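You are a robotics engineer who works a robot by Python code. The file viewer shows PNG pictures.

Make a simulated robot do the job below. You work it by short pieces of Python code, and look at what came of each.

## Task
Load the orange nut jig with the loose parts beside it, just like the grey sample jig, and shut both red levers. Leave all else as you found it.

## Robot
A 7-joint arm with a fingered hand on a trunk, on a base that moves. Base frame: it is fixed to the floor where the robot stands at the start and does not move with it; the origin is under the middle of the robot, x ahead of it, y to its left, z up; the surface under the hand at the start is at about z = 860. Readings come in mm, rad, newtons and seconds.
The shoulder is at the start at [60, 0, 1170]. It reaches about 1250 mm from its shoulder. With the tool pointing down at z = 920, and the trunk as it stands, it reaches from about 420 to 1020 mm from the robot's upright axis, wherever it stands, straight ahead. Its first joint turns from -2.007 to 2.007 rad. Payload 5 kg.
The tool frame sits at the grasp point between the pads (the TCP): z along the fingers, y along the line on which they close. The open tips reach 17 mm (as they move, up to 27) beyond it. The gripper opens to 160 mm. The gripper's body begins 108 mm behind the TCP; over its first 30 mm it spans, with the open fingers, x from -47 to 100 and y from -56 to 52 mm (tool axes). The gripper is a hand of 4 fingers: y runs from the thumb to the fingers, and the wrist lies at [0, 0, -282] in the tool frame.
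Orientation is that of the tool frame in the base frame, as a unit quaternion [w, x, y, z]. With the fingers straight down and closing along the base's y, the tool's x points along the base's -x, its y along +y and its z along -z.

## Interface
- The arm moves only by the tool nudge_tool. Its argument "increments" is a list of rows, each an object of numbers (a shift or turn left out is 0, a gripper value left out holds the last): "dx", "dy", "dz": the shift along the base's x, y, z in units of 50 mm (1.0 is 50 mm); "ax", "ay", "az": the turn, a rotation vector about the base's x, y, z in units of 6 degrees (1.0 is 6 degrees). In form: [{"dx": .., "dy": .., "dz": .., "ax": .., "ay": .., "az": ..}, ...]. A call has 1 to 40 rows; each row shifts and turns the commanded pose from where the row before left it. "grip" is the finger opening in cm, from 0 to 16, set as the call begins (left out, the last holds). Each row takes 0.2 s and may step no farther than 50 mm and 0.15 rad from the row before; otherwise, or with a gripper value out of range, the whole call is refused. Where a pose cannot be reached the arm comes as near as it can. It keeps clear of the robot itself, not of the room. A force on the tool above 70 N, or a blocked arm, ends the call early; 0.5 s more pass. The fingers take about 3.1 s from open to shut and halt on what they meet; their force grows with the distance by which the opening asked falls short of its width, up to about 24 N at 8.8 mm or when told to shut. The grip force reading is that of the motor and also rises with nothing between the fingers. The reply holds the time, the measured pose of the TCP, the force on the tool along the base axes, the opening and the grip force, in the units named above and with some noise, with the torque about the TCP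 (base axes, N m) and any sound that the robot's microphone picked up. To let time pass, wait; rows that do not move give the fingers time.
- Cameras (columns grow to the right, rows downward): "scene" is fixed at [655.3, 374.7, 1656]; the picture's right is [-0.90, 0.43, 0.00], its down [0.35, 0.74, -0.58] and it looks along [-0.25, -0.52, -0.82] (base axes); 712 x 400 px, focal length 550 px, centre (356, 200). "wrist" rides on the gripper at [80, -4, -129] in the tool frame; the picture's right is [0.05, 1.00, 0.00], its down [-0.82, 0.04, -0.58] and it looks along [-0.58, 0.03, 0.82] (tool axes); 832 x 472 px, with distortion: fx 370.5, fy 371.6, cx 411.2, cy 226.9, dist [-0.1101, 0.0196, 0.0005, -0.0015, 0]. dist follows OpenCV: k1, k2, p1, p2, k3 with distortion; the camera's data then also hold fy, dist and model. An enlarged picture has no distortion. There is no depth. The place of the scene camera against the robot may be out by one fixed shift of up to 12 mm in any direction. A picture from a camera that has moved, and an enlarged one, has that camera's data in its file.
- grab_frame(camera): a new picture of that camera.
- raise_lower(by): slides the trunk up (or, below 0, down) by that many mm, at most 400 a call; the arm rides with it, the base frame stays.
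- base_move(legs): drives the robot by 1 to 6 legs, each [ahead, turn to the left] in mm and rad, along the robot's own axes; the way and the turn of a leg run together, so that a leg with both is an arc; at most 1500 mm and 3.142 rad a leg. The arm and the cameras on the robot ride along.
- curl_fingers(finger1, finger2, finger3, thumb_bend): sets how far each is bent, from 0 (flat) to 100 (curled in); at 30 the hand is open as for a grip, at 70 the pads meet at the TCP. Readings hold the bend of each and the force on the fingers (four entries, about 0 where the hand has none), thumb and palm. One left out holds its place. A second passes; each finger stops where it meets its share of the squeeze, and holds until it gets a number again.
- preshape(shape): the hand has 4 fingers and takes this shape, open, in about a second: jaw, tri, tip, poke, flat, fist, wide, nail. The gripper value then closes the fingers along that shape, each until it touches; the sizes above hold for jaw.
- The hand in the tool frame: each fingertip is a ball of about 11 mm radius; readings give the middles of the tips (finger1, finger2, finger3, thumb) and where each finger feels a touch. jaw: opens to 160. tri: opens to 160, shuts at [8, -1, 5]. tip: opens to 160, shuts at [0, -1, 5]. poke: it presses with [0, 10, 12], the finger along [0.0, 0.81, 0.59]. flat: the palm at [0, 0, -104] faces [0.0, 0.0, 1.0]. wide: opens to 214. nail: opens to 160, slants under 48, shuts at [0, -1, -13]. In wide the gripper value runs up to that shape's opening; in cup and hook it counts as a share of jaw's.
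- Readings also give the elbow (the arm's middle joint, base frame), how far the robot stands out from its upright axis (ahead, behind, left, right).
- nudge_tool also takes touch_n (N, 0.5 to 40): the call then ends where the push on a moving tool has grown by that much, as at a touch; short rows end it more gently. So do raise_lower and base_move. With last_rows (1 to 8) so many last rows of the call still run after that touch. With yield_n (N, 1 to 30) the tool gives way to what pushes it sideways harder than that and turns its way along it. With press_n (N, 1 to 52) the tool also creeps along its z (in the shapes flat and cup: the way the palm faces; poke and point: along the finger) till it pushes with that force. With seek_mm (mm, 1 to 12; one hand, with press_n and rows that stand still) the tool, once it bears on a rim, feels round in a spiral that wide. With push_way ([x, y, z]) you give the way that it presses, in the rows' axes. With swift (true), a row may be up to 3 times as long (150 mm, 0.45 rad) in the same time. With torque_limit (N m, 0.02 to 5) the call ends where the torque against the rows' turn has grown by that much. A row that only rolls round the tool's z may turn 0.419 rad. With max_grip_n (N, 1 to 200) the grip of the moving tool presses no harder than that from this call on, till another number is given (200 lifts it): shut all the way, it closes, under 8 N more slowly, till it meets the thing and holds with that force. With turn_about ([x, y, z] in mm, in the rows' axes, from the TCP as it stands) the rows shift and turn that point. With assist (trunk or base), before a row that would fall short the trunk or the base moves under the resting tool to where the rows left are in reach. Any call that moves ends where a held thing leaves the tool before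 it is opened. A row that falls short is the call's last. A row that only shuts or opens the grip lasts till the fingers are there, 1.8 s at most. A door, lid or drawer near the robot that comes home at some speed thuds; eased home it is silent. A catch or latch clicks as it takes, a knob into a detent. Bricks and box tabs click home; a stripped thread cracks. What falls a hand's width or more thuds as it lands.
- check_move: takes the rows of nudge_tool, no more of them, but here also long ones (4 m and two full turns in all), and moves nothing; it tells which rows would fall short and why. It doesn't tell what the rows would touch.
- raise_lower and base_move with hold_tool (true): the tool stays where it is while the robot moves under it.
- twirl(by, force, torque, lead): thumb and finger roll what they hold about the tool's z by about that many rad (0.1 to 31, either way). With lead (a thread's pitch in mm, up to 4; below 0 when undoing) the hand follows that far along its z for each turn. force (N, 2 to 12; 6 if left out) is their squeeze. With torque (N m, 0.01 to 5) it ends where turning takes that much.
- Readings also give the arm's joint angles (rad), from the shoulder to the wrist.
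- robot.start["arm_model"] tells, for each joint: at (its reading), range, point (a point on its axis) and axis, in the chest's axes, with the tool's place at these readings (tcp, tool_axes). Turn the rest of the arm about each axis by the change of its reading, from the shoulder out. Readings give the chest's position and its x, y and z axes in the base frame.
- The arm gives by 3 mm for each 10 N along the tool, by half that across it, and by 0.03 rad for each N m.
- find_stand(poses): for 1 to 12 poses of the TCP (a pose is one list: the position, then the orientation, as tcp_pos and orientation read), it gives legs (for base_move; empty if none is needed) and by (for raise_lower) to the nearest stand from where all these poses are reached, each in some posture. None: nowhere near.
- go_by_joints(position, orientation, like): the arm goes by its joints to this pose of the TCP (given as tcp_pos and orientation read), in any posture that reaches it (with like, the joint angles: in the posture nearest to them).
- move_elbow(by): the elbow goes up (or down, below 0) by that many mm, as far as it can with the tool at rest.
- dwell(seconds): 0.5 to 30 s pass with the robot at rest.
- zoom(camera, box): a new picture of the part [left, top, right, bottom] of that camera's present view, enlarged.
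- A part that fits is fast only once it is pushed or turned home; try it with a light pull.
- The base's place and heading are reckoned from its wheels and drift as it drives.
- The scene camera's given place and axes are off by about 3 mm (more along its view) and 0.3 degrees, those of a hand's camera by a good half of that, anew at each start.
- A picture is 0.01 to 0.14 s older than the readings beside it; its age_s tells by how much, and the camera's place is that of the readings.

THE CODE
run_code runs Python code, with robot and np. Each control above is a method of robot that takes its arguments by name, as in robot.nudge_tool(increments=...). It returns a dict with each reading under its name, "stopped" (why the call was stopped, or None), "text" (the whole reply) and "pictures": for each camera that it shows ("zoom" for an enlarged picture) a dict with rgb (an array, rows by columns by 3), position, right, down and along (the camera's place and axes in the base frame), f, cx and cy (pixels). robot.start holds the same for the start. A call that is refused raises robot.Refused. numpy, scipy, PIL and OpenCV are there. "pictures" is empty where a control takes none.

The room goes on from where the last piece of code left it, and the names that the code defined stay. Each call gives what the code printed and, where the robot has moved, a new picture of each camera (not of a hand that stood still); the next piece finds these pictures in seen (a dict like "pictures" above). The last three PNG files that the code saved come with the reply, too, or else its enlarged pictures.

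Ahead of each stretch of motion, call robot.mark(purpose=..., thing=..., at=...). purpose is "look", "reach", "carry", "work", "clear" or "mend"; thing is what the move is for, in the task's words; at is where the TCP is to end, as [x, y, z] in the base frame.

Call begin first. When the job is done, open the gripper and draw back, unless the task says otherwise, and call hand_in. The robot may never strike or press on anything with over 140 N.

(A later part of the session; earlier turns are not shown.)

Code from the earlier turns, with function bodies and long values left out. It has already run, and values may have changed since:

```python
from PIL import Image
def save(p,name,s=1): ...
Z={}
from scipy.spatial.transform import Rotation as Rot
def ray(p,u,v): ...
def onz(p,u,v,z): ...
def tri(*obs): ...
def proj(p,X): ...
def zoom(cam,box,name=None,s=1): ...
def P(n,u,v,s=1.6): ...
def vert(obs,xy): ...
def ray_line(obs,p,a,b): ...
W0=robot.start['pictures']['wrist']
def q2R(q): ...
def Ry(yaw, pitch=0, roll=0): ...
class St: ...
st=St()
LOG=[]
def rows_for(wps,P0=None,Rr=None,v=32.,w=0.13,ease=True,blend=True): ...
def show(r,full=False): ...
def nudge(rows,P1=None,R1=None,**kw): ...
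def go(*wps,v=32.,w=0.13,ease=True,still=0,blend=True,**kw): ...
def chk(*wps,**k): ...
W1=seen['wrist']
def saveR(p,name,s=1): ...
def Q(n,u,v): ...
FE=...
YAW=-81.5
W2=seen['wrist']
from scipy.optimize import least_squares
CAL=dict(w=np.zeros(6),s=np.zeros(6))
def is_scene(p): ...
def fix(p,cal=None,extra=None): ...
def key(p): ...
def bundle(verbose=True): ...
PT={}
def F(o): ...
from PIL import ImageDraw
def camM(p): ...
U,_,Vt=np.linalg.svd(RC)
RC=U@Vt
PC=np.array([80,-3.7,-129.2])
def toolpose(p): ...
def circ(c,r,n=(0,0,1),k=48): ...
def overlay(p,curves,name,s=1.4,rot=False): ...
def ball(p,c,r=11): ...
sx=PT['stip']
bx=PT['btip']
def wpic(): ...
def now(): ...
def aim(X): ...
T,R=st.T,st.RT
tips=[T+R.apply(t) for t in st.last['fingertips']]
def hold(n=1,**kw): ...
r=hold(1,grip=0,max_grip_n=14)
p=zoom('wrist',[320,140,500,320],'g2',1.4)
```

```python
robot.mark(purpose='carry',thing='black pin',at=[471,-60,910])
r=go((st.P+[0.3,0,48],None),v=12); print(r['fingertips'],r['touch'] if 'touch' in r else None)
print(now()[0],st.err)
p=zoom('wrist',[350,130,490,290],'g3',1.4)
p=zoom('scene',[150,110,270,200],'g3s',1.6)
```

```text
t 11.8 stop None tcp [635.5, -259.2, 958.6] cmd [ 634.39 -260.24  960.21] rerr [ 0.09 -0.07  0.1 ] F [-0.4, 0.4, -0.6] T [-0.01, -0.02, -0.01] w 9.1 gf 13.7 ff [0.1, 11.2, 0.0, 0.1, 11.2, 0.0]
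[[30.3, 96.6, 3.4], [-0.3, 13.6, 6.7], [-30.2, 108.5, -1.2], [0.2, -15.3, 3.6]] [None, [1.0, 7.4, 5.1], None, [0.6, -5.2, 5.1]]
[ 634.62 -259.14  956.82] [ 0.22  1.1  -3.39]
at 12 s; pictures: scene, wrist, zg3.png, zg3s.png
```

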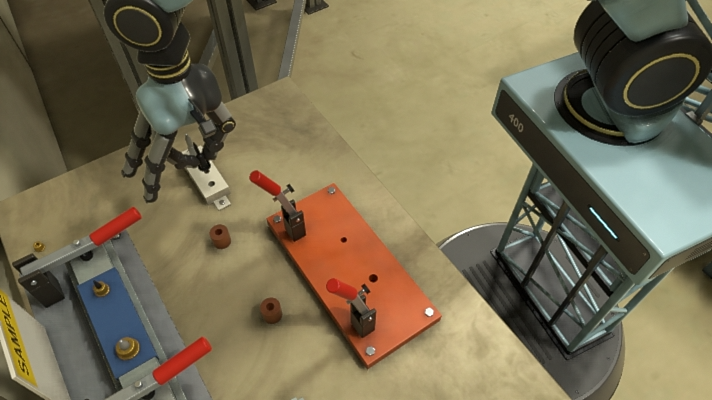

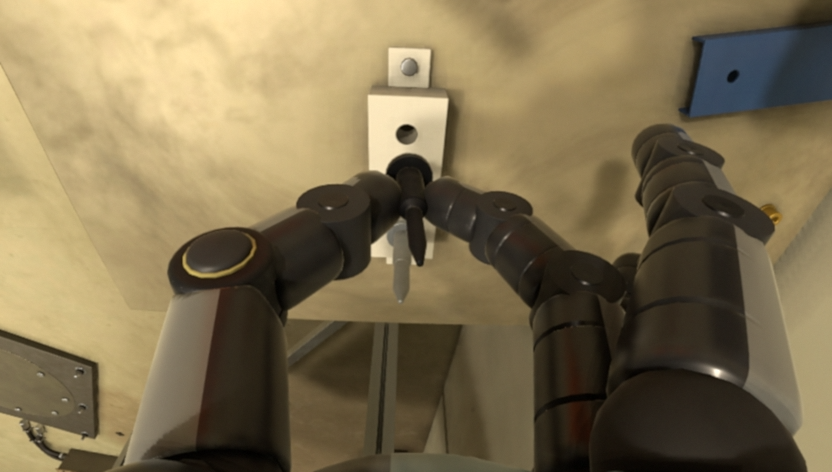

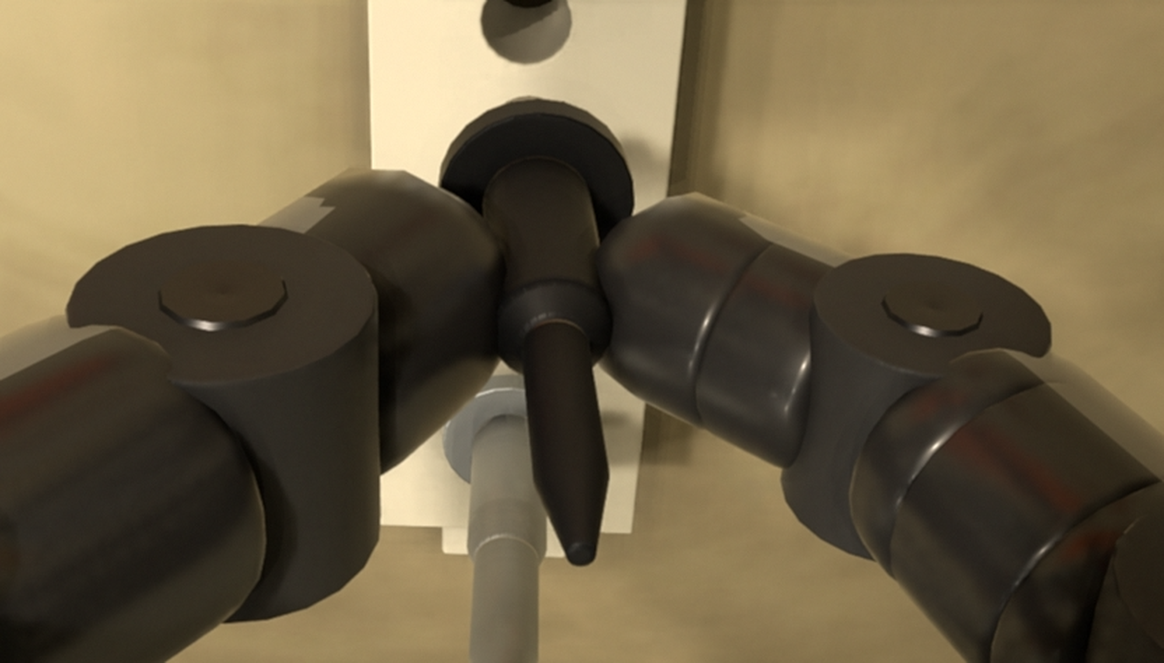

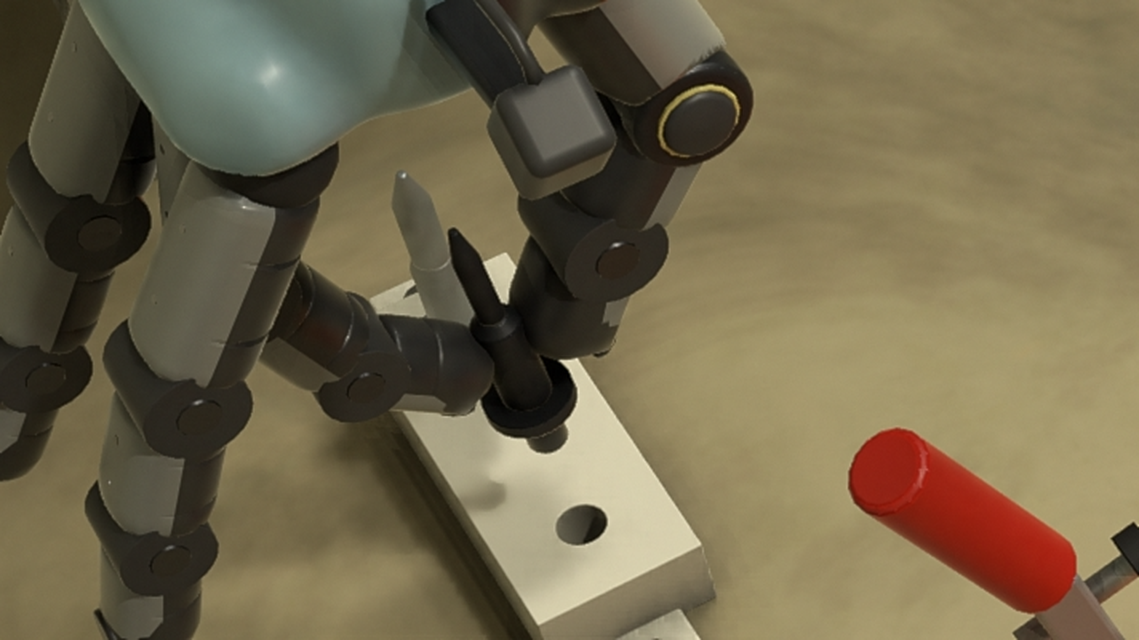

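```python
def scale_of(p): return 1.6 if is_scene(p) else 1.4
def fit_rev(obs,x0,free=(0,1,2,3,4),prior=None,verbose=True):
    # body of revolution: x=(base xyz, tilt x, tilt y); obs: (kind,pic,u,v,h,r)
    rays=[ray(fix(o[1]),(o[2]+.5)/scale_of(o[1])-.5,(o[3]+.5)/scale_of(o[1])-.5) for o in obs]
    x0=np.array(x0,float); free=list(free)
    def res(y):
        x=x0.copy(); x[free]=y
        a=np.array([np.tan(np.radians(x[3])),np.tan(np.radians(x[4])),1]);a/=np.linalg.norm(a);out=[]
        for ob,(o,d) in zip(obs,rays):
            k,h,r=ob[0],ob[4],ob[5]; c=x[:3]+a*h
            if k=='pt':
                e=(c-o)-d*np.dot(c-o,d); out+=list(e)
            elif k=='circ':
                X=o+d*np.dot(c-o,a)/np.dot(d,a); out.append(np.linalg.norm(X-c)-r)
            elif k=='cyl':
                n=np.cross(d,a);n/=np.linalg.norm(n); out.append(abs(np.dot(c-o,n))-r)
        if prior: out+=list(prior(x,a))
        return np.array(out)
    s=least_squares(res,x0[free]); x=x0.copy(); x[free]=s.x
    if verbose: print('fit',x,'res',s.fun)
    a=np.array([np.tan(np.radians(x[3])),np.tan(np.radians(x[4])),1]);a/=np.linalg.norm(a)
    return x[:3],a
FE['btip'].append(Q('g1',562,449)); FE['hold2'].append(Q('g1',679,622)); FE['hold3'].append(Q('g1',418,613))
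FE['hold2'].append(Q('g3',631,533))
FE['heldtip1']=[Q('g3',580,553),P('g3s',454,232)]
FE['h1']=[P('cl1',916,568)]; 
h1=FE.pop('h1')
import inspect
src=None
def bundle(verbose=True,sp=0.6,sr=0.06):
    names=list(FE); X0=np.array([PT[k] if k in PT else tri(*FE[k])[0] for k in names])
    views=sorted({key(o[0]) for k in names for o in FE[k] if not is_scene(o[0])}); vi={v:i for i,v in enumerate(views)}
    nv=len(views)
    groups={}
    for j,k in enumerate(names):
        for p,u,v in FE[k]: groups.setdefault(id(p),[p,[],[]]); groups[id(p)][1].append(j); groups[id(p)][2].append((u,v))
    def res(x,ret=False):
        cal=dict(w=x[:6],s=x[6:12]); E=x[12:12+6*nv].reshape(-1,6); X=x[12+6*nv:].reshape(-1,3)
        out=[x[:3]/1.8,x[3:6]/0.2,x[6:9]/6,x[9:12]/0.3,(E[:,:3]/sp).ravel(),(E[:,3:]/sr).ravel()]
        det={}
        for p,js,uv in groups.values():
            e=np.atleast_2d(proj(fix0(p,cal,None if is_scene(p) else E[vi[key(p)]]),X[js]))-np.array(uv); out.append(e.ravel()/1.2)
            if ret:
                for j,ee in zip(js,e): det.setdefault(names[j],[]).append(round(float(np.linalg.norm(ee)),1))
        return det if ret else np.concatenate(out)
    s=least_squares(res,np.r_[CAL['w'],CAL['s'],np.array([VE.get(v,np.zeros(6)) for v in views]).ravel(),X0.ravel()],loss='soft_l1',f_scale=2,max_nfev=15)
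    CAL['w']=s.x[:6];CAL['s']=s.x[6:12]
    for v in views: VE[v]=s.x[12+6*vi[v]:18+6*vi[v]]
    C=np.linalg.inv(s.jac.T@s.jac); sd=np.sqrt(np.diag(C))
    print('wrist',CAL['w'],sd[:6],'scene',CAL['s'],sd[6:12])
    det=res(s.x,True); X=s.x[12+6*nv:].reshape(-1,3); SD=sd[12+6*nv:].reshape(-1,3)
    for k,x,d in zip(names,X,SD):
        PT[k]=x
        if verbose is True or (verbose and k in verbose) or max(det[k])>3: print(k,x,d,det[k])
VE={}
def fix0(p,cal,extra=None):
    c=cal['s'] if is_scene(p) else cal['w']
    if extra is not None: c=c+extra
    M=camM(p); q=dict(p); q['position']=np.array(p['position'])+M@c[:3]
    q['right'],q['down'],q['along']=(M@Rot.from_rotvec(np.radians(c[3:])).as_matrix()).T; q['fixed']=True
    return q
def fix(p):
    if p.get('fixed'): return p
    return fix0(p,CAL,None if is_scene(p) else VE.get(key(p)))
def toolpose2(p):
    # tool pose with this view's own correction
    q=fix0(p,dict(w=np.zeros(6)),VE.get(key(p))); return toolpose(q)
bundle(['btip','stip','hold1','hold1b','heldtip1','lev1','sp1','sp2'])
print({k:v for k,v in VE.items()})
bx=PT['btip']
b,a=fit_rev([('pt',Z['g1'],562,449,63.3,0),('circ',Z['g1'],484,135,3.5,11),('circ',Z['g1'],664,135,3.5,11),('circ',Z['g1'],574,60,3.5,11),('circ',Z['g1'],574,48,0,11),('pt',Z['pins'],521,249,63.3,0),('circ',Z['pins'],580,459,0,11),('circ',Z['pins'],590,379,3.5,11)],[634,-259,883,0,0])
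b,a=fit_rev([('pt',Z['g3'],580,553,63.3,0),('circ',Z['g3'],441,197,3.5,11),('circ',Z['g3'],634,200,3.5,11),('circ',Z['g3'],538,113,3.5,11),('circ',Z['g3'],538,99,0,11),('pt',Z['g3s'],454,232,63.3,0),('circ',Z['g3s'],528,438,0,11),('circ',Z['g3s'],481,400,3.5,11),('circ',Z['g3s'],575,390,3.5,11)],[634,-259,930,0,0])
T,R=toolpose2(Z['g3']); print(T,R.inv().apply(b-T),R.inv().apply(a))
overlay(Z['g3s'],[circ(b,11,a),circ(b-14*a,4.5,a),circ(b+29.5*a,5.8,a)],'a.png',1.6)
for z in (880,882,884):
    c=onz(*F(P('cl1',916,568)),z); c2=onz(*F(P('cl2',756,106)),z)
    print(c,c2,np.linalg.norm(c-c2),np.linalg.norm(onz(*F(P('cl1',893,568)),z)-onz(*F(P('cl1',940,568)),z)),np.linalg.norm(onz(*F(P('cl2',717,106)),z)-onz(*F(P('cl2',795,106)),z)))
print(vert(F(P('cl1',375,460)),onz(*F(P('cl1',366,415)),882)))
```

```text
wrist [ 1.2   0.4   0.54 -0.08 -0.08  0.09] [0.74 1.19 1.26 0.09 0.13 0.12] scene [ 0.94  1.48  2.77  0.09  0.05 -0.23] [2.14 2.11 2.87 0.11 0.13 0.14]
btip [ 633.6  -259.13  947.07] [0.76 0.9  1.79] [0.7, 0.5, 0.3, 0.5]
stip [ 644.23 -328.37  947.04] [0.89 1.21 1.83] [0.3, 0.2, 0.2]
hold1 [ 651.87 -234.15  883.93] [0.78 0.84 1.89] [0.5, 0.7, 0.5]
sp1 [ 652.14 -152.33  890.81] [0.8  0.76 1.97] [0.2, 0.1]
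sp2 [620.82   7.36 890.88] [0.77 0.75 1.91] [0.5, 0.2]
lev1 [ 582.35  -97.63 1065.08] [0.65 0.63 1.69] [0.3, 0.6]
hold1b [ 652.11 -234.49  862.4 ] [0.78 0.85 1.94] [1.1, 0.3, 0.7]
heldtip1 [ 639.04 -259.16  994.34] [0.82 2.4  2.95] [0.1, 0.3]
{(np.float64(498.0), np.float64(-103.1), np.float64(1217.4)): array([-0.16,  0.13,  0.1 , -0.01, -0.03,  0.01]), (np.float64(618.5), np.float64(-181.2), np.float64(1039.0)): array([ 0.42, -0.17, -0.07, -0.01,  0.02, -0.01]), (np.float64(618.8), np.float64(-180.6), np.float64(1086.0)): array([ 0.16,  0.58, -0.06, -0.02,  0.01,  0.  ]), (np.float64(619.1), np.float64(-183.4), np.float64(1113.0)): array([-0.58, -0.35,  0.29,  0.02, -0.03, -0.  ]), (np.float64(655.4), np.float64(-41.9), np.float64(1345.2)): array([ 0.26, -0.1 , -0.2 ,  0.01,  0.03, -0.  ])}
fit [ 634.56 -259.85  883.62   -0.77    0.45] res [ 0.06 -0.01  0.01  0.44  0.22 -0.01  0.04 -0.11 -0.1   0.09 -0.65 -0.59]
fit [ 635.3  -260.34  931.34    3.38    1.15] res [ 0.03 -0.03  0.03 -0.36 -0.04 -0.07  0.02 -0.04  0.03 -0.03 -0.11 -0.03
  0.29]
[ 634.88 -259.58  957.23] [-0.8   0.26 25.89] [ 0.01  0.06 -1.  ]
[470.63 -58.45 880.  ] [457.63  25.18 880.  ] 84.63575049218522 10.85148410203546 15.290412577770027
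[471.11 -57.32 882.  ] [458.13  26.09 882.  ] 84.41673856634384 10.82340371735637 15.250845578173573
[471.58 -56.2  884.  ] [458.64  26.99 884.  ] 84.19772664050227 10.795323332677304 15.21127857857717
[ 571.83 -150.88  862.58]
at 12 s; pictures: a.png
```

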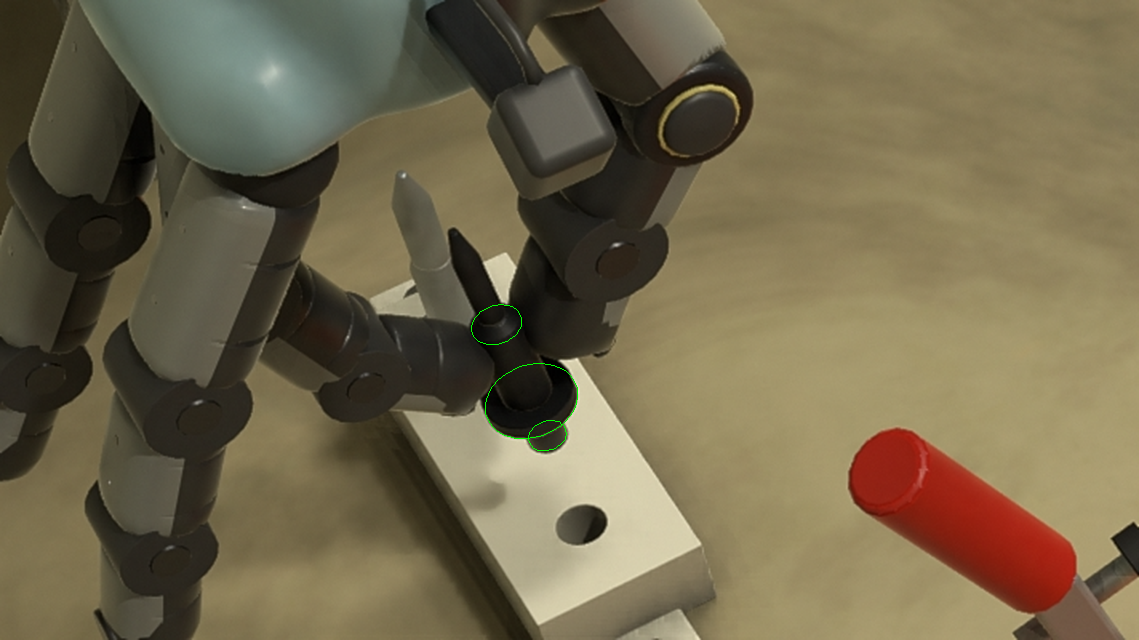

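```python
def upright(Rb,a_tool):
    v=Rb.apply(a_tool); ax=np.cross(v,[0,0,1]); s=np.linalg.norm(ax)
    return Rb if s<1e-9 else Rot.from_rotvec(ax/s*np.arcsin(s))*Rb
hb=R.inv().apply(b-T); ha=R.inv().apply(a); ha[0]*=0.5; ha/=np.linalg.norm(ha)
Rt=upright(Ry(-70),ha)
H1=np.array([471.1,-57.3,882]);H2=np.array([458.1,26.1,882])
tgt=H1+[0,0,55]-Rt.apply(hb); print(tgt)
path=[([600,-245,1035],None),([520,-185,1105],Ry(-76)),([478,-85,1108],Rt),([tgt[0],tgt[1],1060],Rt),(tgt+[0,0,2],Rt)]
chk(*path)
r=go(*path); print(r['fingertips'],r['touch'])
print(now()[0],st.err)
p=zoom('wrist',[350,110,490,290],'g4',1.4)
p=zoom('scene',[280,170,400,260],'g4s',1.6)
```

```text
[469.1  -57.32 962.83]
17 every row is in reach
fingertips at the last pose, as now bent (base frame): [[550.0, 5.0, 966.0], [483.0, -51.0, 959.0], [581.0, -48.0, 971.0], [456.0, -61.0, 959.0]]
t 15.7 stop None tcp [468.0, -55.9, 962.5] cmd [469.1  -57.32 964.83] rerr [0.01 0.24 0.21] F [-0.7, -0.6, 0.1] T [-0.03, 0.02, 0.01] w 9.0 gf 13.7 ff [0.1, 11.0, 0.0, 0.0, 11.1, 0.0]
[[30.3, 96.6, 3.4], [-0.3, 13.6, 6.7], [-30.2, 108.5, -1.2], [-0.5, -15.0, 3.3]] [None, [0.2, 7.3, 4.7], None, [0.7, -5.7, 4.3]]
[467.74 -56.16 963.63] [-1.37  1.16 -1.2 ]
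at 16 s; pictures: scene, wrist, zg4.png, zg4s.png
```

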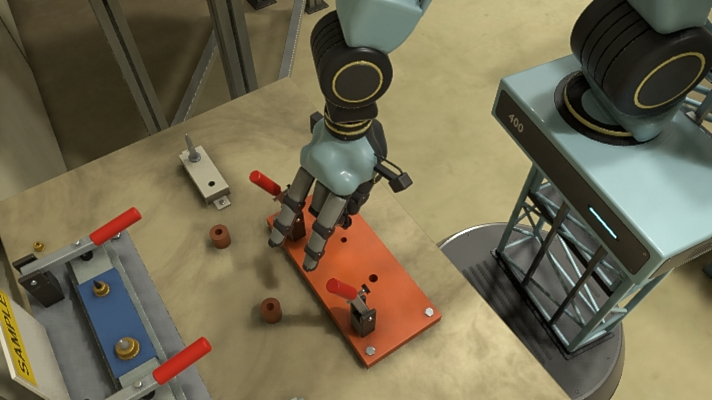

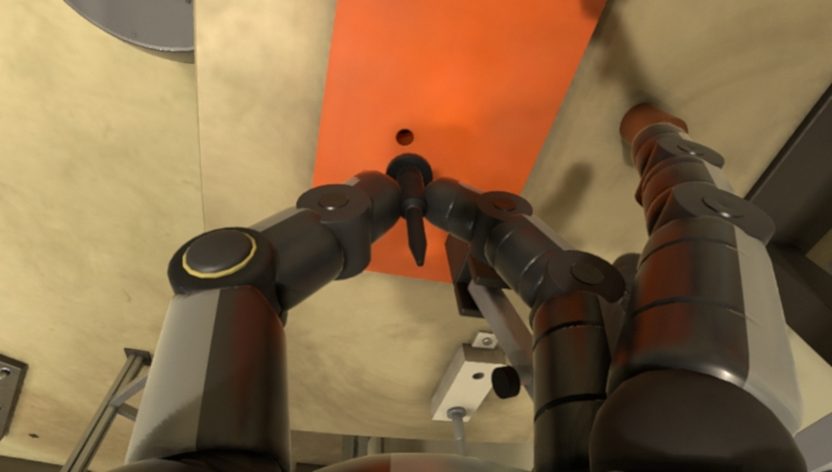

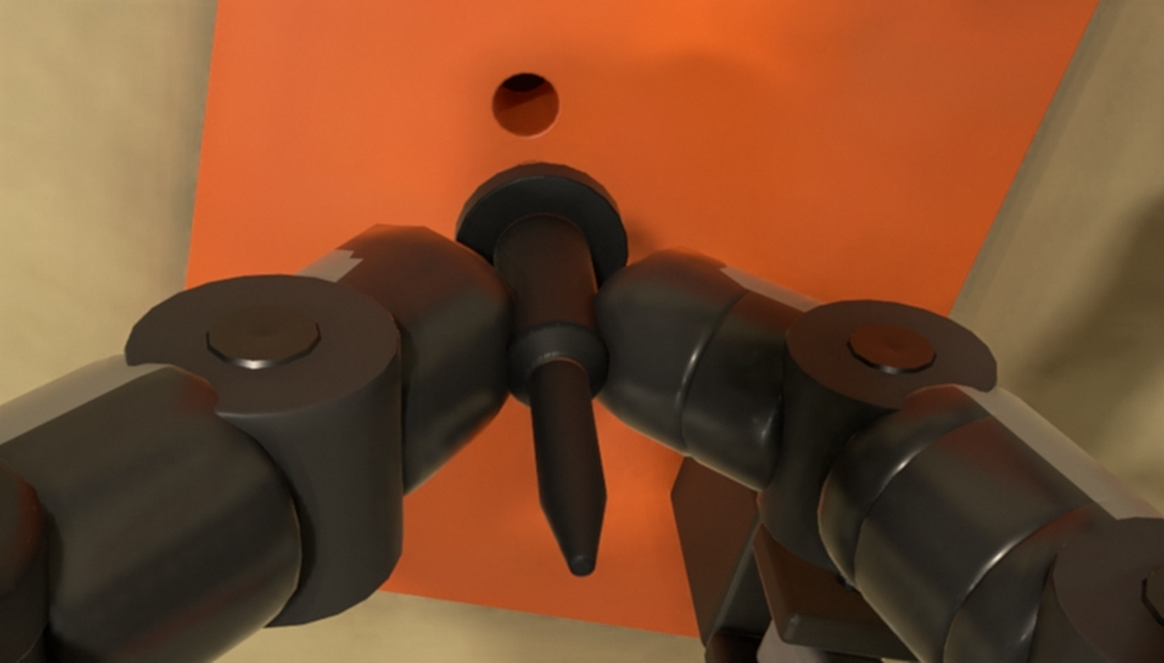

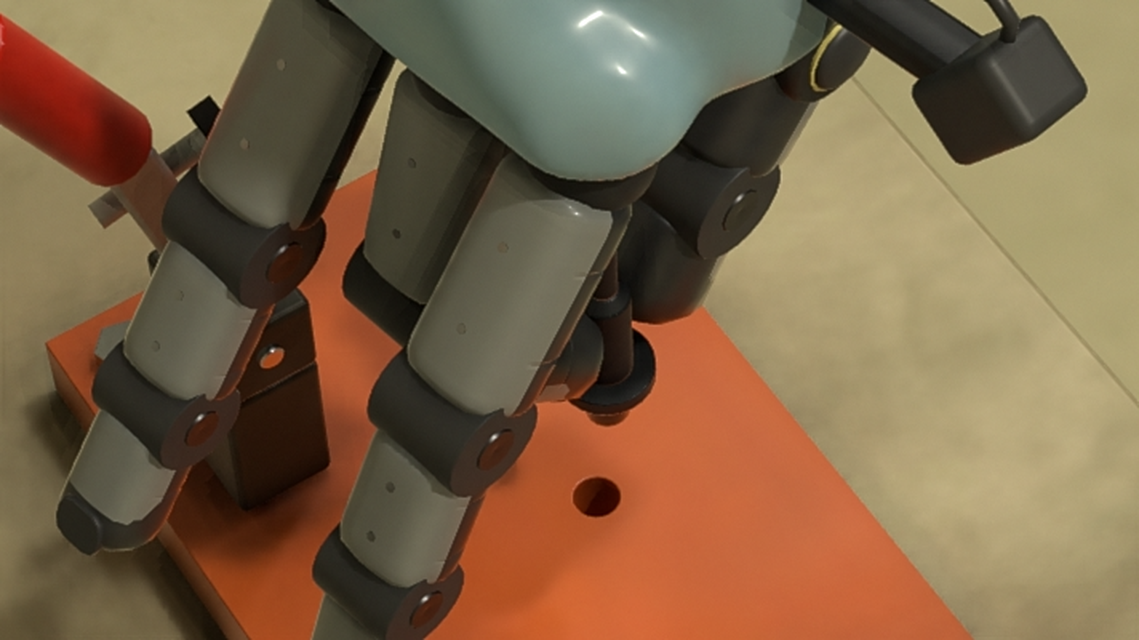

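```python
FE['h1']=[P('cl1',916,568),Q('g4',526,104),P('g4s',596,496.5)]
bundle(['h1'])
b,a=fit_rev([('pt',Z['g4'],581,564,63.3,0),('circ',Z['g4'],457,238,3.5,11),('circ',Z['g4'],627,250,3.5,11),('circ',Z['g4'],543,176,3.5,11),('circ',Z['g4'],543,162,0,11),('circ',Z['g4s'],612,413,0,11),('circ',Z['g4s'],656,368,3.5,11),('circ',Z['g4s'],608,426,-14,4.5),('cyl',Z['g4s'],632,340,20,5.8)],[470,-57,937,0,0])
T,R=toolpose2(Z['g4']); print(T,R.inv().apply(b-T),R.inv().apply(a)); print('stub end',b-14*a,'hole',PT['h1'])
h=PT['h1']
overlay(Z['g4s'],[circ(b,11,a),circ(b-14*a,4.5,a),circ(b+29.5*a,5.8,a),circ(h,5.4),circ([*(b-14*a)[:2],h[2]],4.5)],'a.png',1.6)
p=zoom('wrist',[420,220,580,440],'g4b',1.4)
```

```text
wrist [ 0.96  0.09  0.67 -0.06 -0.06  0.08] [0.71 1.17 1.26 0.09 0.12 0.12] scene [ 0.43  1.09  4.98  0.09  0.06 -0.26] [2.09 2.09 2.33 0.11 0.13 0.14]
h1 [471.11 -58.3  881.58] [0.72 1.38 2.75] [0.3, 0.3, 0.2]
fit [469.26 -55.5  936.57   0.36  -0.34] res [-0.07 -0.16  0.1  -0.15 -0.16 -0.51 -0.25 -0.23  0.26  0.58  0.29]
[467.56 -55.8  963.46] [-0.48  0.14 26.95] [-0.    0.06 -1.  ]
stub end [469.17 -55.42 922.57] hole [471.11 -58.3  881.58]
at 16 s; pictures: a.png, zg4b.png
```

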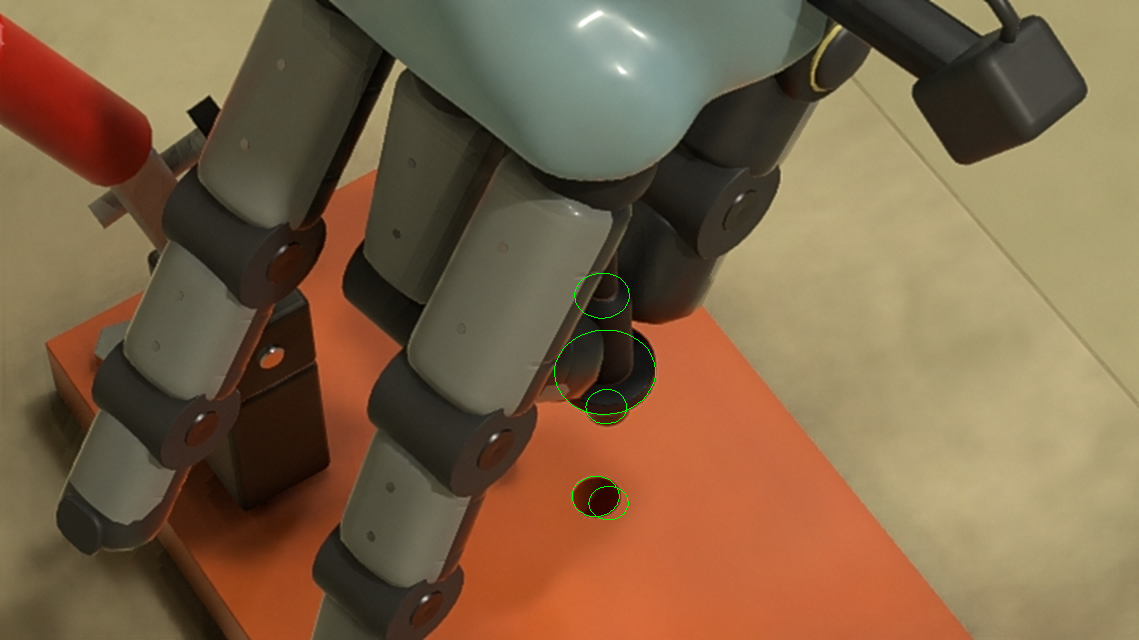

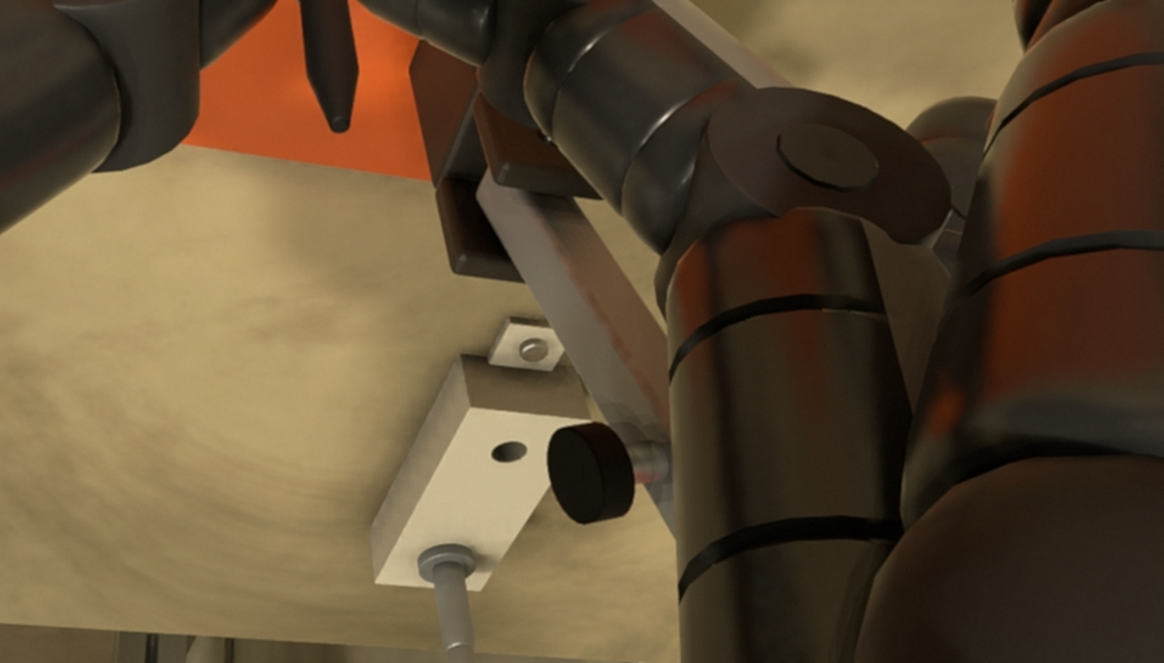

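```python
FE['tabb'].append(Q('g4b',534,349));FE['hold4'].append(Q('g4b',469,407));FE['hold3'].append(Q('g4b',375,583));FE['hold2'].append(Q('g4b',481,591))
bundle(['h1','tabb','hold4','hold3','hold2'])
o4=[('pt',Z['g4'],581,564,63.3,0),('circ',Z['g4'],457,238,3.5,11),('circ',Z['g4'],627,250,3.5,11),('circ',Z['g4'],543,176,3.5,11),('circ',Z['g4'],543,162,0,11),('circ',Z['g4s'],612,413,0,11),('circ',Z['g4s'],656,368,3.5,11),('circ',Z['g4s'],608,426,-14,4.5),('cyl',Z['g4s'],632,340,20,5.8)]
b,a=fit_rev(o4,[470,-57,937,0,0])
e=b-14*a; h=PT['h1']; d=h+[0,0,4]-e; print(e,h,d)
r=go((st.P+[d[0],d[1],d[2]*0.6],None),(st.P+d,None),v=14)
print(now()[0],st.err)
p=zoom('wrist',[350,110,490,290],'g5',1.4)
p=zoom('scene',[280,190,400,260],'g5s',1.6)
```

```text
wrist [ 0.9   0.29  0.72 -0.03 -0.05  0.08] [0.69 1.14 1.26 0.08 0.11 0.1 ] scene [ 0.15  1.41  4.51  0.11  0.09 -0.27] [1.86 2.07 2.29 0.11 0.12 0.13]
hold2 [ 668.94 -346.    884.44] [0.86 1.22 1.87] [0.1, 1.0, 0.7, 0.5, 0.4, 0.8]
hold3 [ 625.99 -352.73  884.14] [0.81 1.17 1.82] [0.2, 0.4, 0.6, 0.8, 0.6]
hold4 [ 608.53 -240.61  884.14] [0.69 0.81 1.79] [0.3, 0.1, 0.7]
tabb [ 628.63 -225.49  868.07] [0.69 0.77 1.78] [0.8, 0.5, 0.2, 1.2]
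h1 [471.04 -58.1  881.99] [0.67 0.95 2.22] [0.3, 0.3, 0.2]
fit [469.21 -55.41 936.82   0.29  -0.2 ] res [-0.07 -0.17  0.1  -0.19 -0.18 -0.5  -0.23 -0.25  0.26  0.58  0.28]
[469.14 -55.36 922.82] [471.04 -58.1  881.99] [  1.9   -2.74 -36.83]
t 17.0 stop None tcp [471.2, -59.2, 927.5] cmd [471.01 -60.06 928.  ] rerr [0.01 0.24 0.21] F [-0.7, 0.0, 0.2] T [0.05, 0.0, 0.01] w 9.0 gf 13.9 ff [0.0, 11.1, 0.0, 0.0, 11.1, 0.0]
[472.38 -60.16 925.89] [ 1.38 -0.1  -2.11]
at 17 s; pictures: scene, wrist, zg5.png, zg5s.png
```

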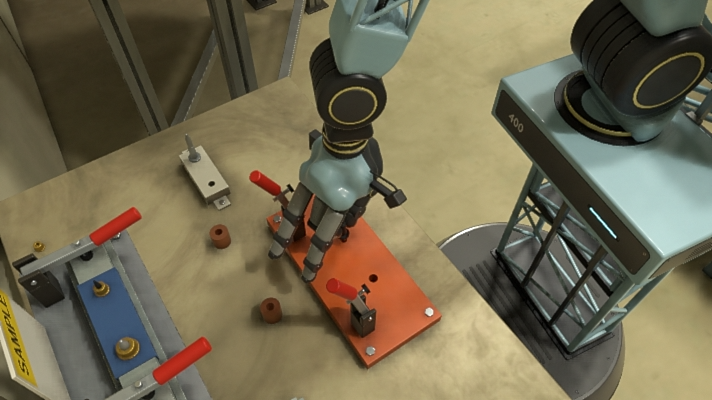

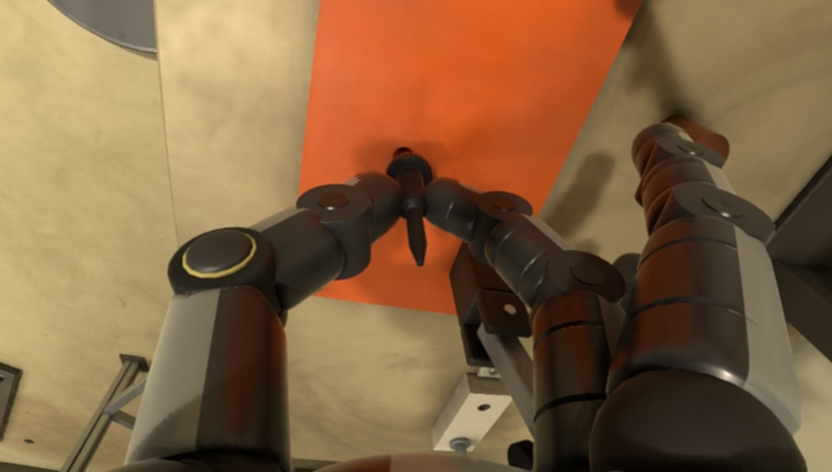

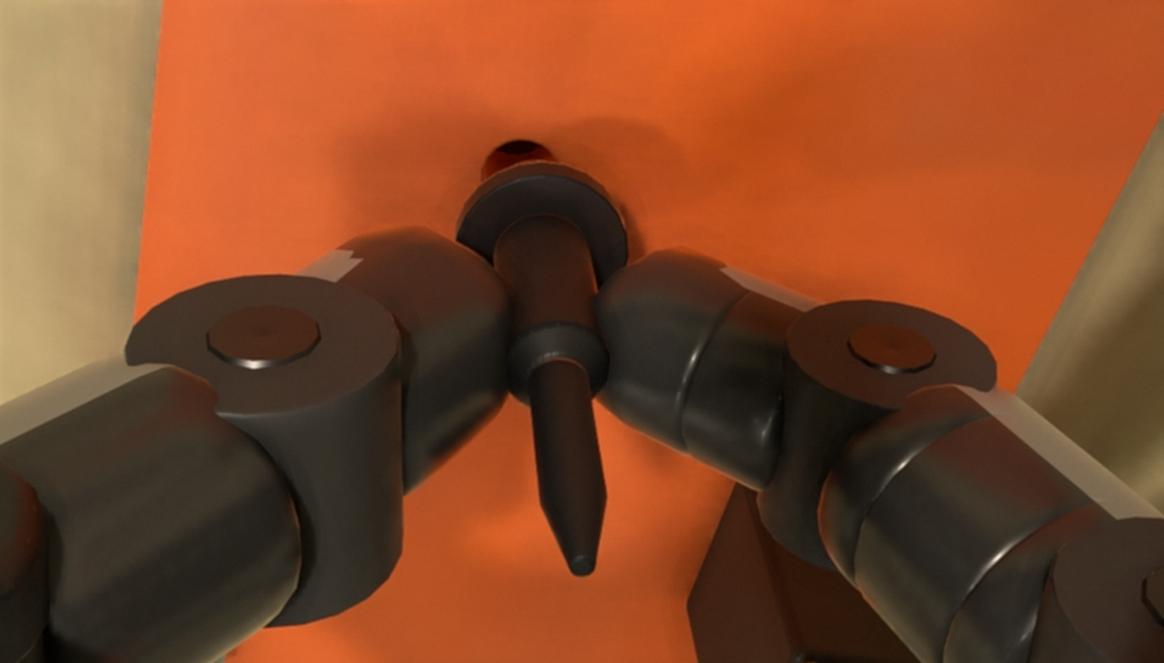

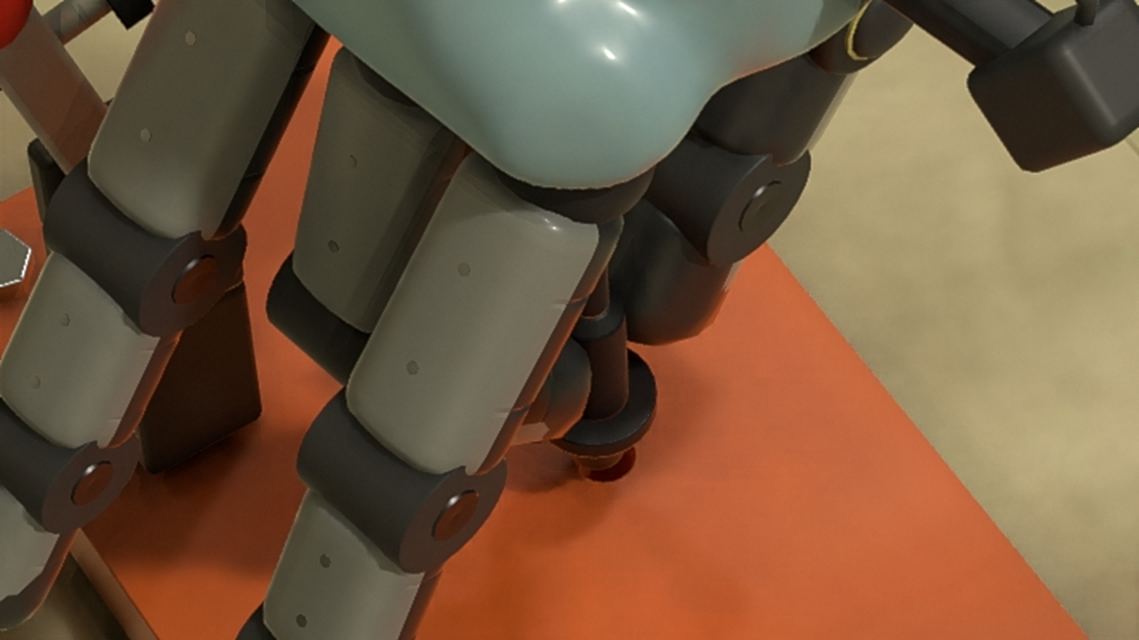

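```python
o5=[('pt',Z['g5'],581,564,63.3,0),('circ',Z['g5'],457,238,3.5,11),('circ',Z['g5'],627,250,3.5,11),('circ',Z['g5'],543,176,3.5,11),('circ',Z['g5'],543,162,0,11)]
# pin in the camera frame is unchanged: carry the earlier fit over
def carry(p_from,p_to,X,vec=False):
    A=fix(p_from);B=fix(p_to);M=camM(B)@camM(A).T
    return M@X if vec else B['position']+M@(X-A['position'])
b5=carry(Z['g4'],Z['g5'],b);a5=carry(Z['g4'],Z['g5'],a,True)
hh,_=fit_rev([('circ',Z['g5'],521,140,0,5.4),('circ',Z['g5'],482,175,0,5.4),('circ',Z['g5'],556,160,0,5.4),('circ',Z['g5'],495,150,0,5.4)],[*h,0,0],free=(0,1))
print('wrist view: stub',b5-14*a5,'hole',hh,'d',hh-(b5-14*a5))
bs,_=fit_rev([('circ',Z['g5s'],657,400,3.5,11),('circ',Z['g5s'],600,457,0,11),('circ',Z['g5s'],553,442,0,11),('circ',Z['g5s'],640,440,0,11),('cyl',Z['g5s'],627,370,20,5.8)],[*b5,0.3,-0.2],free=(0,1))
print('scene view: stub',bs-14*a5,'d',h-(bs-14*a5))
overlay(Z['g5s'],[circ(bs,11,a5),circ(bs-14*a5,4.5,a5),circ(h,5.4)],'a.png',1.6)
```

```text
fit [472.09 -59.66 881.99   0.     0.  ] res [ 0.03  0.01 -0.01 -0.03]
wrist view: stub [473.9  -59.76 885.5 ] hole [472.09 -59.66 881.99] d [-1.81  0.1  -3.51]
fit [471.99 -58.62 899.5    0.3   -0.2 ] res [-0.01  0.12 -0.15 -0.03 -0.08]
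scene view: stub [471.92 -58.58 885.5 ] d [-0.89  0.48 -3.51]
at 17 s; pictures: a.png
```

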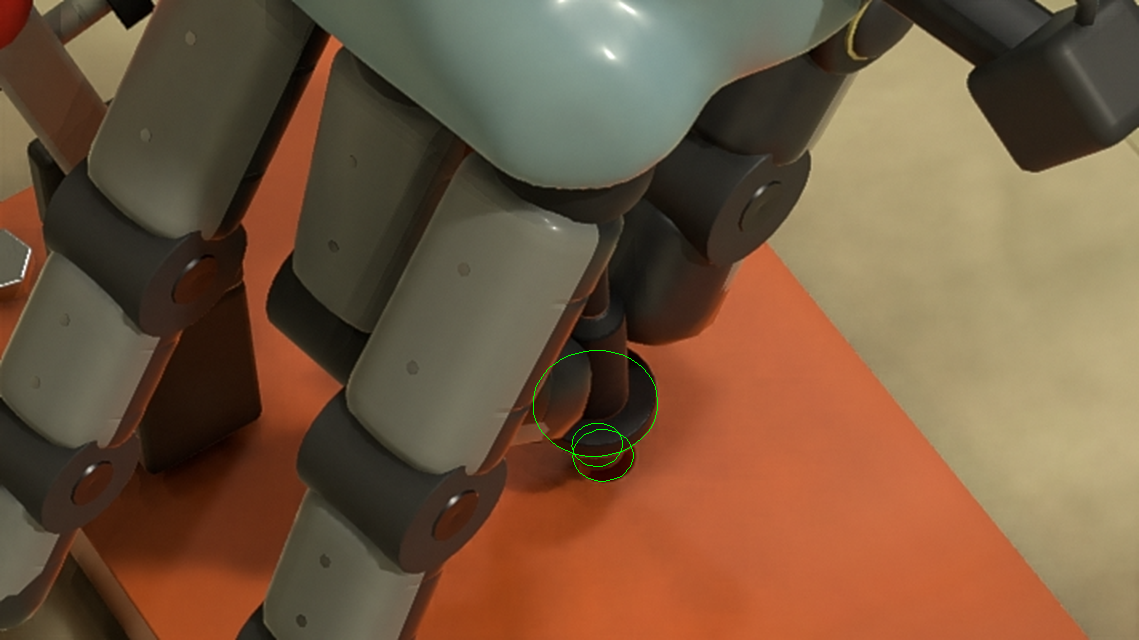

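```python
robot.mark(purpose='work',thing='black pin',at=[470,-59,909])
r=go((st.P+[-1.3,0.3,-1.5],None),(st.P+[-1.3,0.3,-20.5],None),v=2.5,ease=False,blend=False,touch_n=4)
print(r['text'])
p=zoom('wrist',[350,110,490,290],'g6',1.4)
p=zoom('scene',[280,190,400,260],'g6s',1.6)
```

```text
t 19.1 stop None tcp [470.3, -57.7, 908.2] cmd [469.71 -59.76 907.5 ] rerr [-0.06  0.14  0.2 ] F [0.1, -2.4, 2.8] T [-0.01, -0.03, -0.01] w 9.2 gf 13.8 ff [0.0, 11.9, 0.0, 0.0, 12.0, 0.0]
t: 19.1
tcp_pos: [470.3, -57.7, 908.2]
orientation: [0.015, 0.572, 0.82, 0.026]
ft_force: [0.1, -2.4, 2.8]
wrist_torque: [-0.01, -0.03, -0.01]
width: 9.2
grasp_force: 13.8
shape: tip
bend: [25.0, 68.0, 15.0, 68.0]
finger forces: [0.0, 11.9, 0.0, 0.0, 12.0, 0.0]
fingertips: [[30.3, 96.6, 3.4], [-0.3, 13.6, 6.7], [-30.2, 108.5, -1.2], [-0.5, -15.0, 3.3]]
touch: [-, [1.1, 7.2, 4.6], -, [0.4, -5.9, 4.0]]
joint angles: [0.182, 0.38, 0.017, 2.466, 0.113, 0.246, -0.627]
elbow: [283.2, -38.6, 1616.8]
joints allow a turn about the tool's z of: [4.712, -3.665]
trunk travel left (down, up): [-525.0, 465.0]
robot x, y, heading: [-2.0, 0.2, 0.006]
stands out: [599.0, 310.0, 350.0, 350.0]
chest position: [0.2, 0.9, 1170.4]
chest axes: [[1.0, 0.0, 0.0], [0.0, 1.0, 0.0], [0.0, 0.0, 1.0]]
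at 19 s; pictures: scene, wrist, zg6.png, zg6s.png
```

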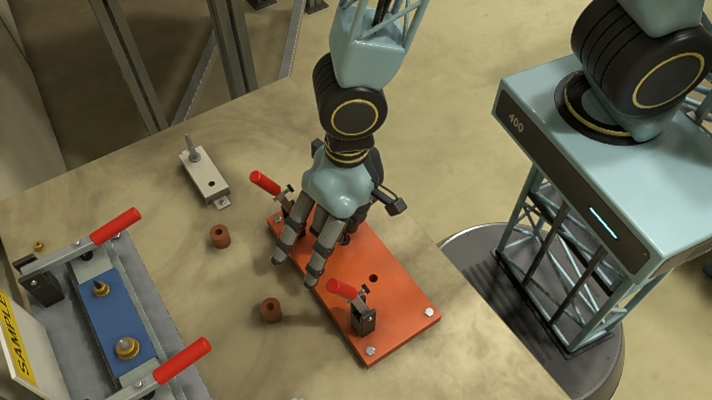

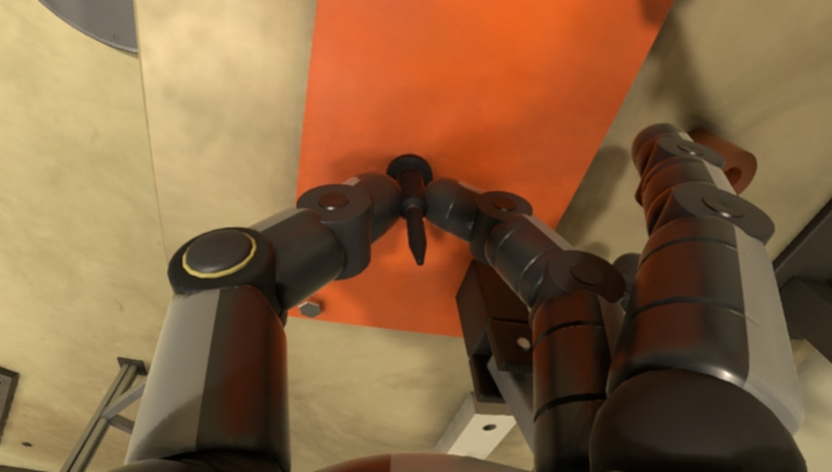

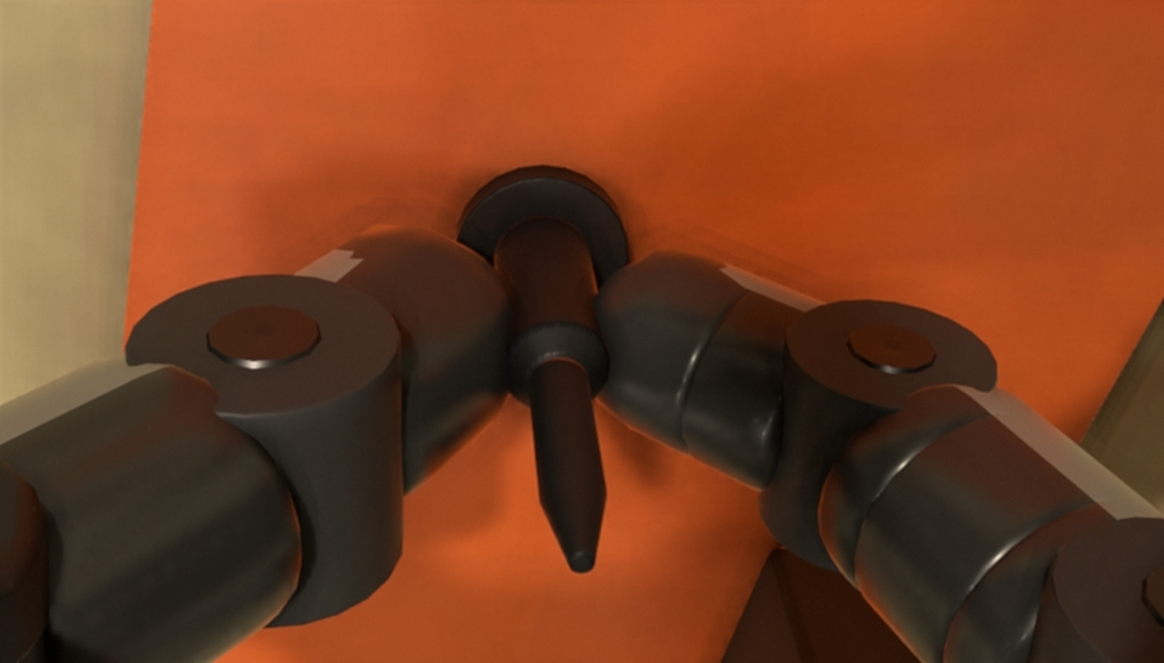

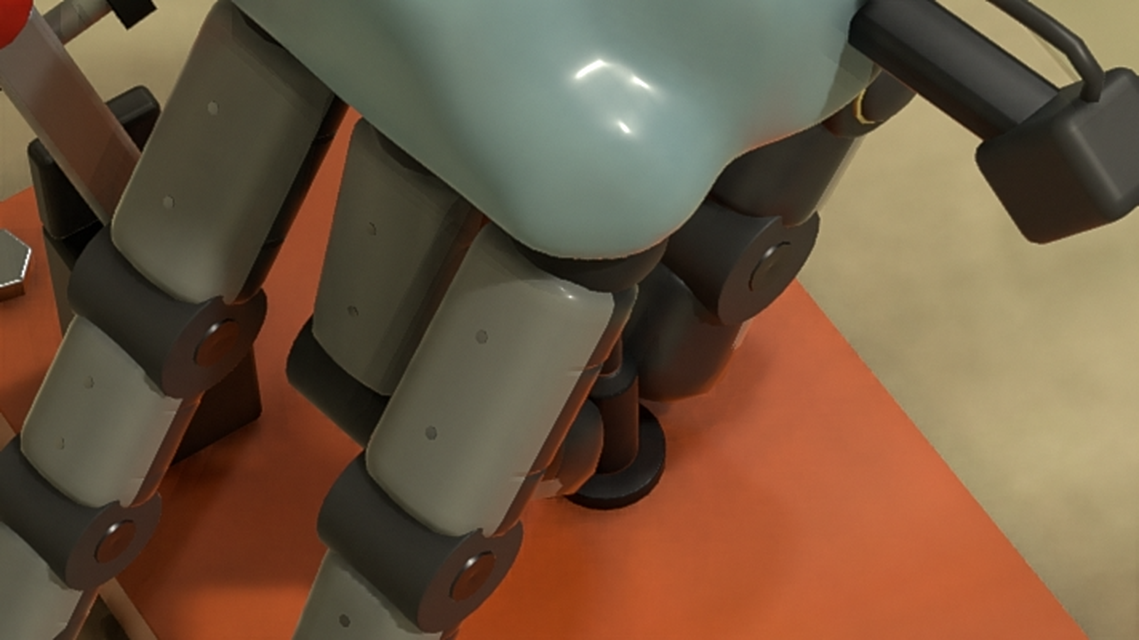

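```python
bs,_=fit_rev([('circ',Z['g6s'],665,450,3.5,11),('circ',Z['g6s'],606,510,0,11),('circ',Z['g6s'],566,497,0,11),('circ',Z['g6s'],652,490,0,11),('circ',Z['g6s'],645,407,3.5,11),('cyl',Z['g6s'],637,420,20,5.8)],[*h,0,0],free=(0,2))
overlay(Z['g6s'],[circ(h,11),circ(h+[0,0,3.5],11),circ(h+[0,0,29.5],5.8)],'a.png',1.6)
```

```text
fit [470.74 -58.1  881.38   0.     0.  ] res [-0.16  0.1  -0.18 -0.01 -0.07  0.09]
at 19 s; pictures: a.png
```

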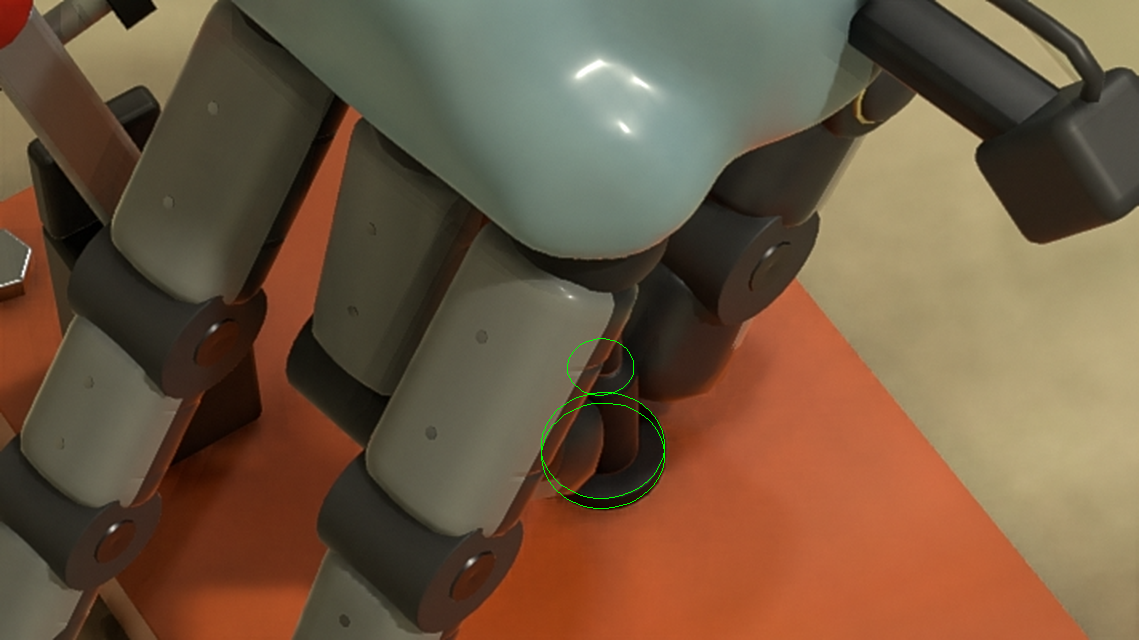

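```python
robot.mark(purpose='clear',thing='black pin',at=[470,-59,1000])
r=hold(1,grip=3.6)
robot.mark(purpose='reach',thing='silver pin',at=[644,-328,911])
Rg=upright(Ry(YAW),np.array([0,0.06,-0.998]))
sx=PT['stip']; g=np.array([sx[0],sx[1],906])-Rg.apply([-0.4,0.6,5]); print(g)
path=[(st.P+[0,0,70],None),([478,-80,1105],None),([525,-190,1105],Ry(-76,0,0)),([625,-305,1030],Rg),([g[0],g[1]-0.6,985],Rg),([g[0],g[1]-0.6,962],Rg)]
r=go(*path); print(r['fingertips'])
print(now()[0],st.err)
p=zoom('wrist',[330,30,490,230],'k1',1.4)
p=zoom('scene',[280,170,400,260],'k1s',1.6)
```

```text
t 20.8 stop None tcp [469.3, -58.8, 907.3] cmd [469.71 -59.76 907.5 ] rerr [0.01 0.24 0.21] F [-0.1, -0.2, 0.0] T [0.0, 0.01, 0.03] w 37.4 gf 0.1 ff [0.0, 0.0, 0.1, 0.0, 0.1, 0.0]
[ 643.   -327.48  910.95]
t 25.3 stop None tcp [643.6, -328.5, 960.4] cmd [ 643.   -328.08  962.  ] rerr [ 0.14  0.12 -0.06] F [0.0, -0.3, 0.3] T [0.0, -0.02, 0.02] w 37.4 gf 0.0 ff [0.0, 0.0, 0.0, 0.1, 0.1, 0.0]
[[29.7, 126.2, -15.2], [0.4, 28.1, 6.7], [-30.3, 124.2, -14.6], [0.0, -30.8, 3.8]]
[ 643.24 -328.45  959.25] [ 0.24 -0.37 -2.75]
at 25 s; pictures: scene, wrist, zk1.png, zk1s.png
```

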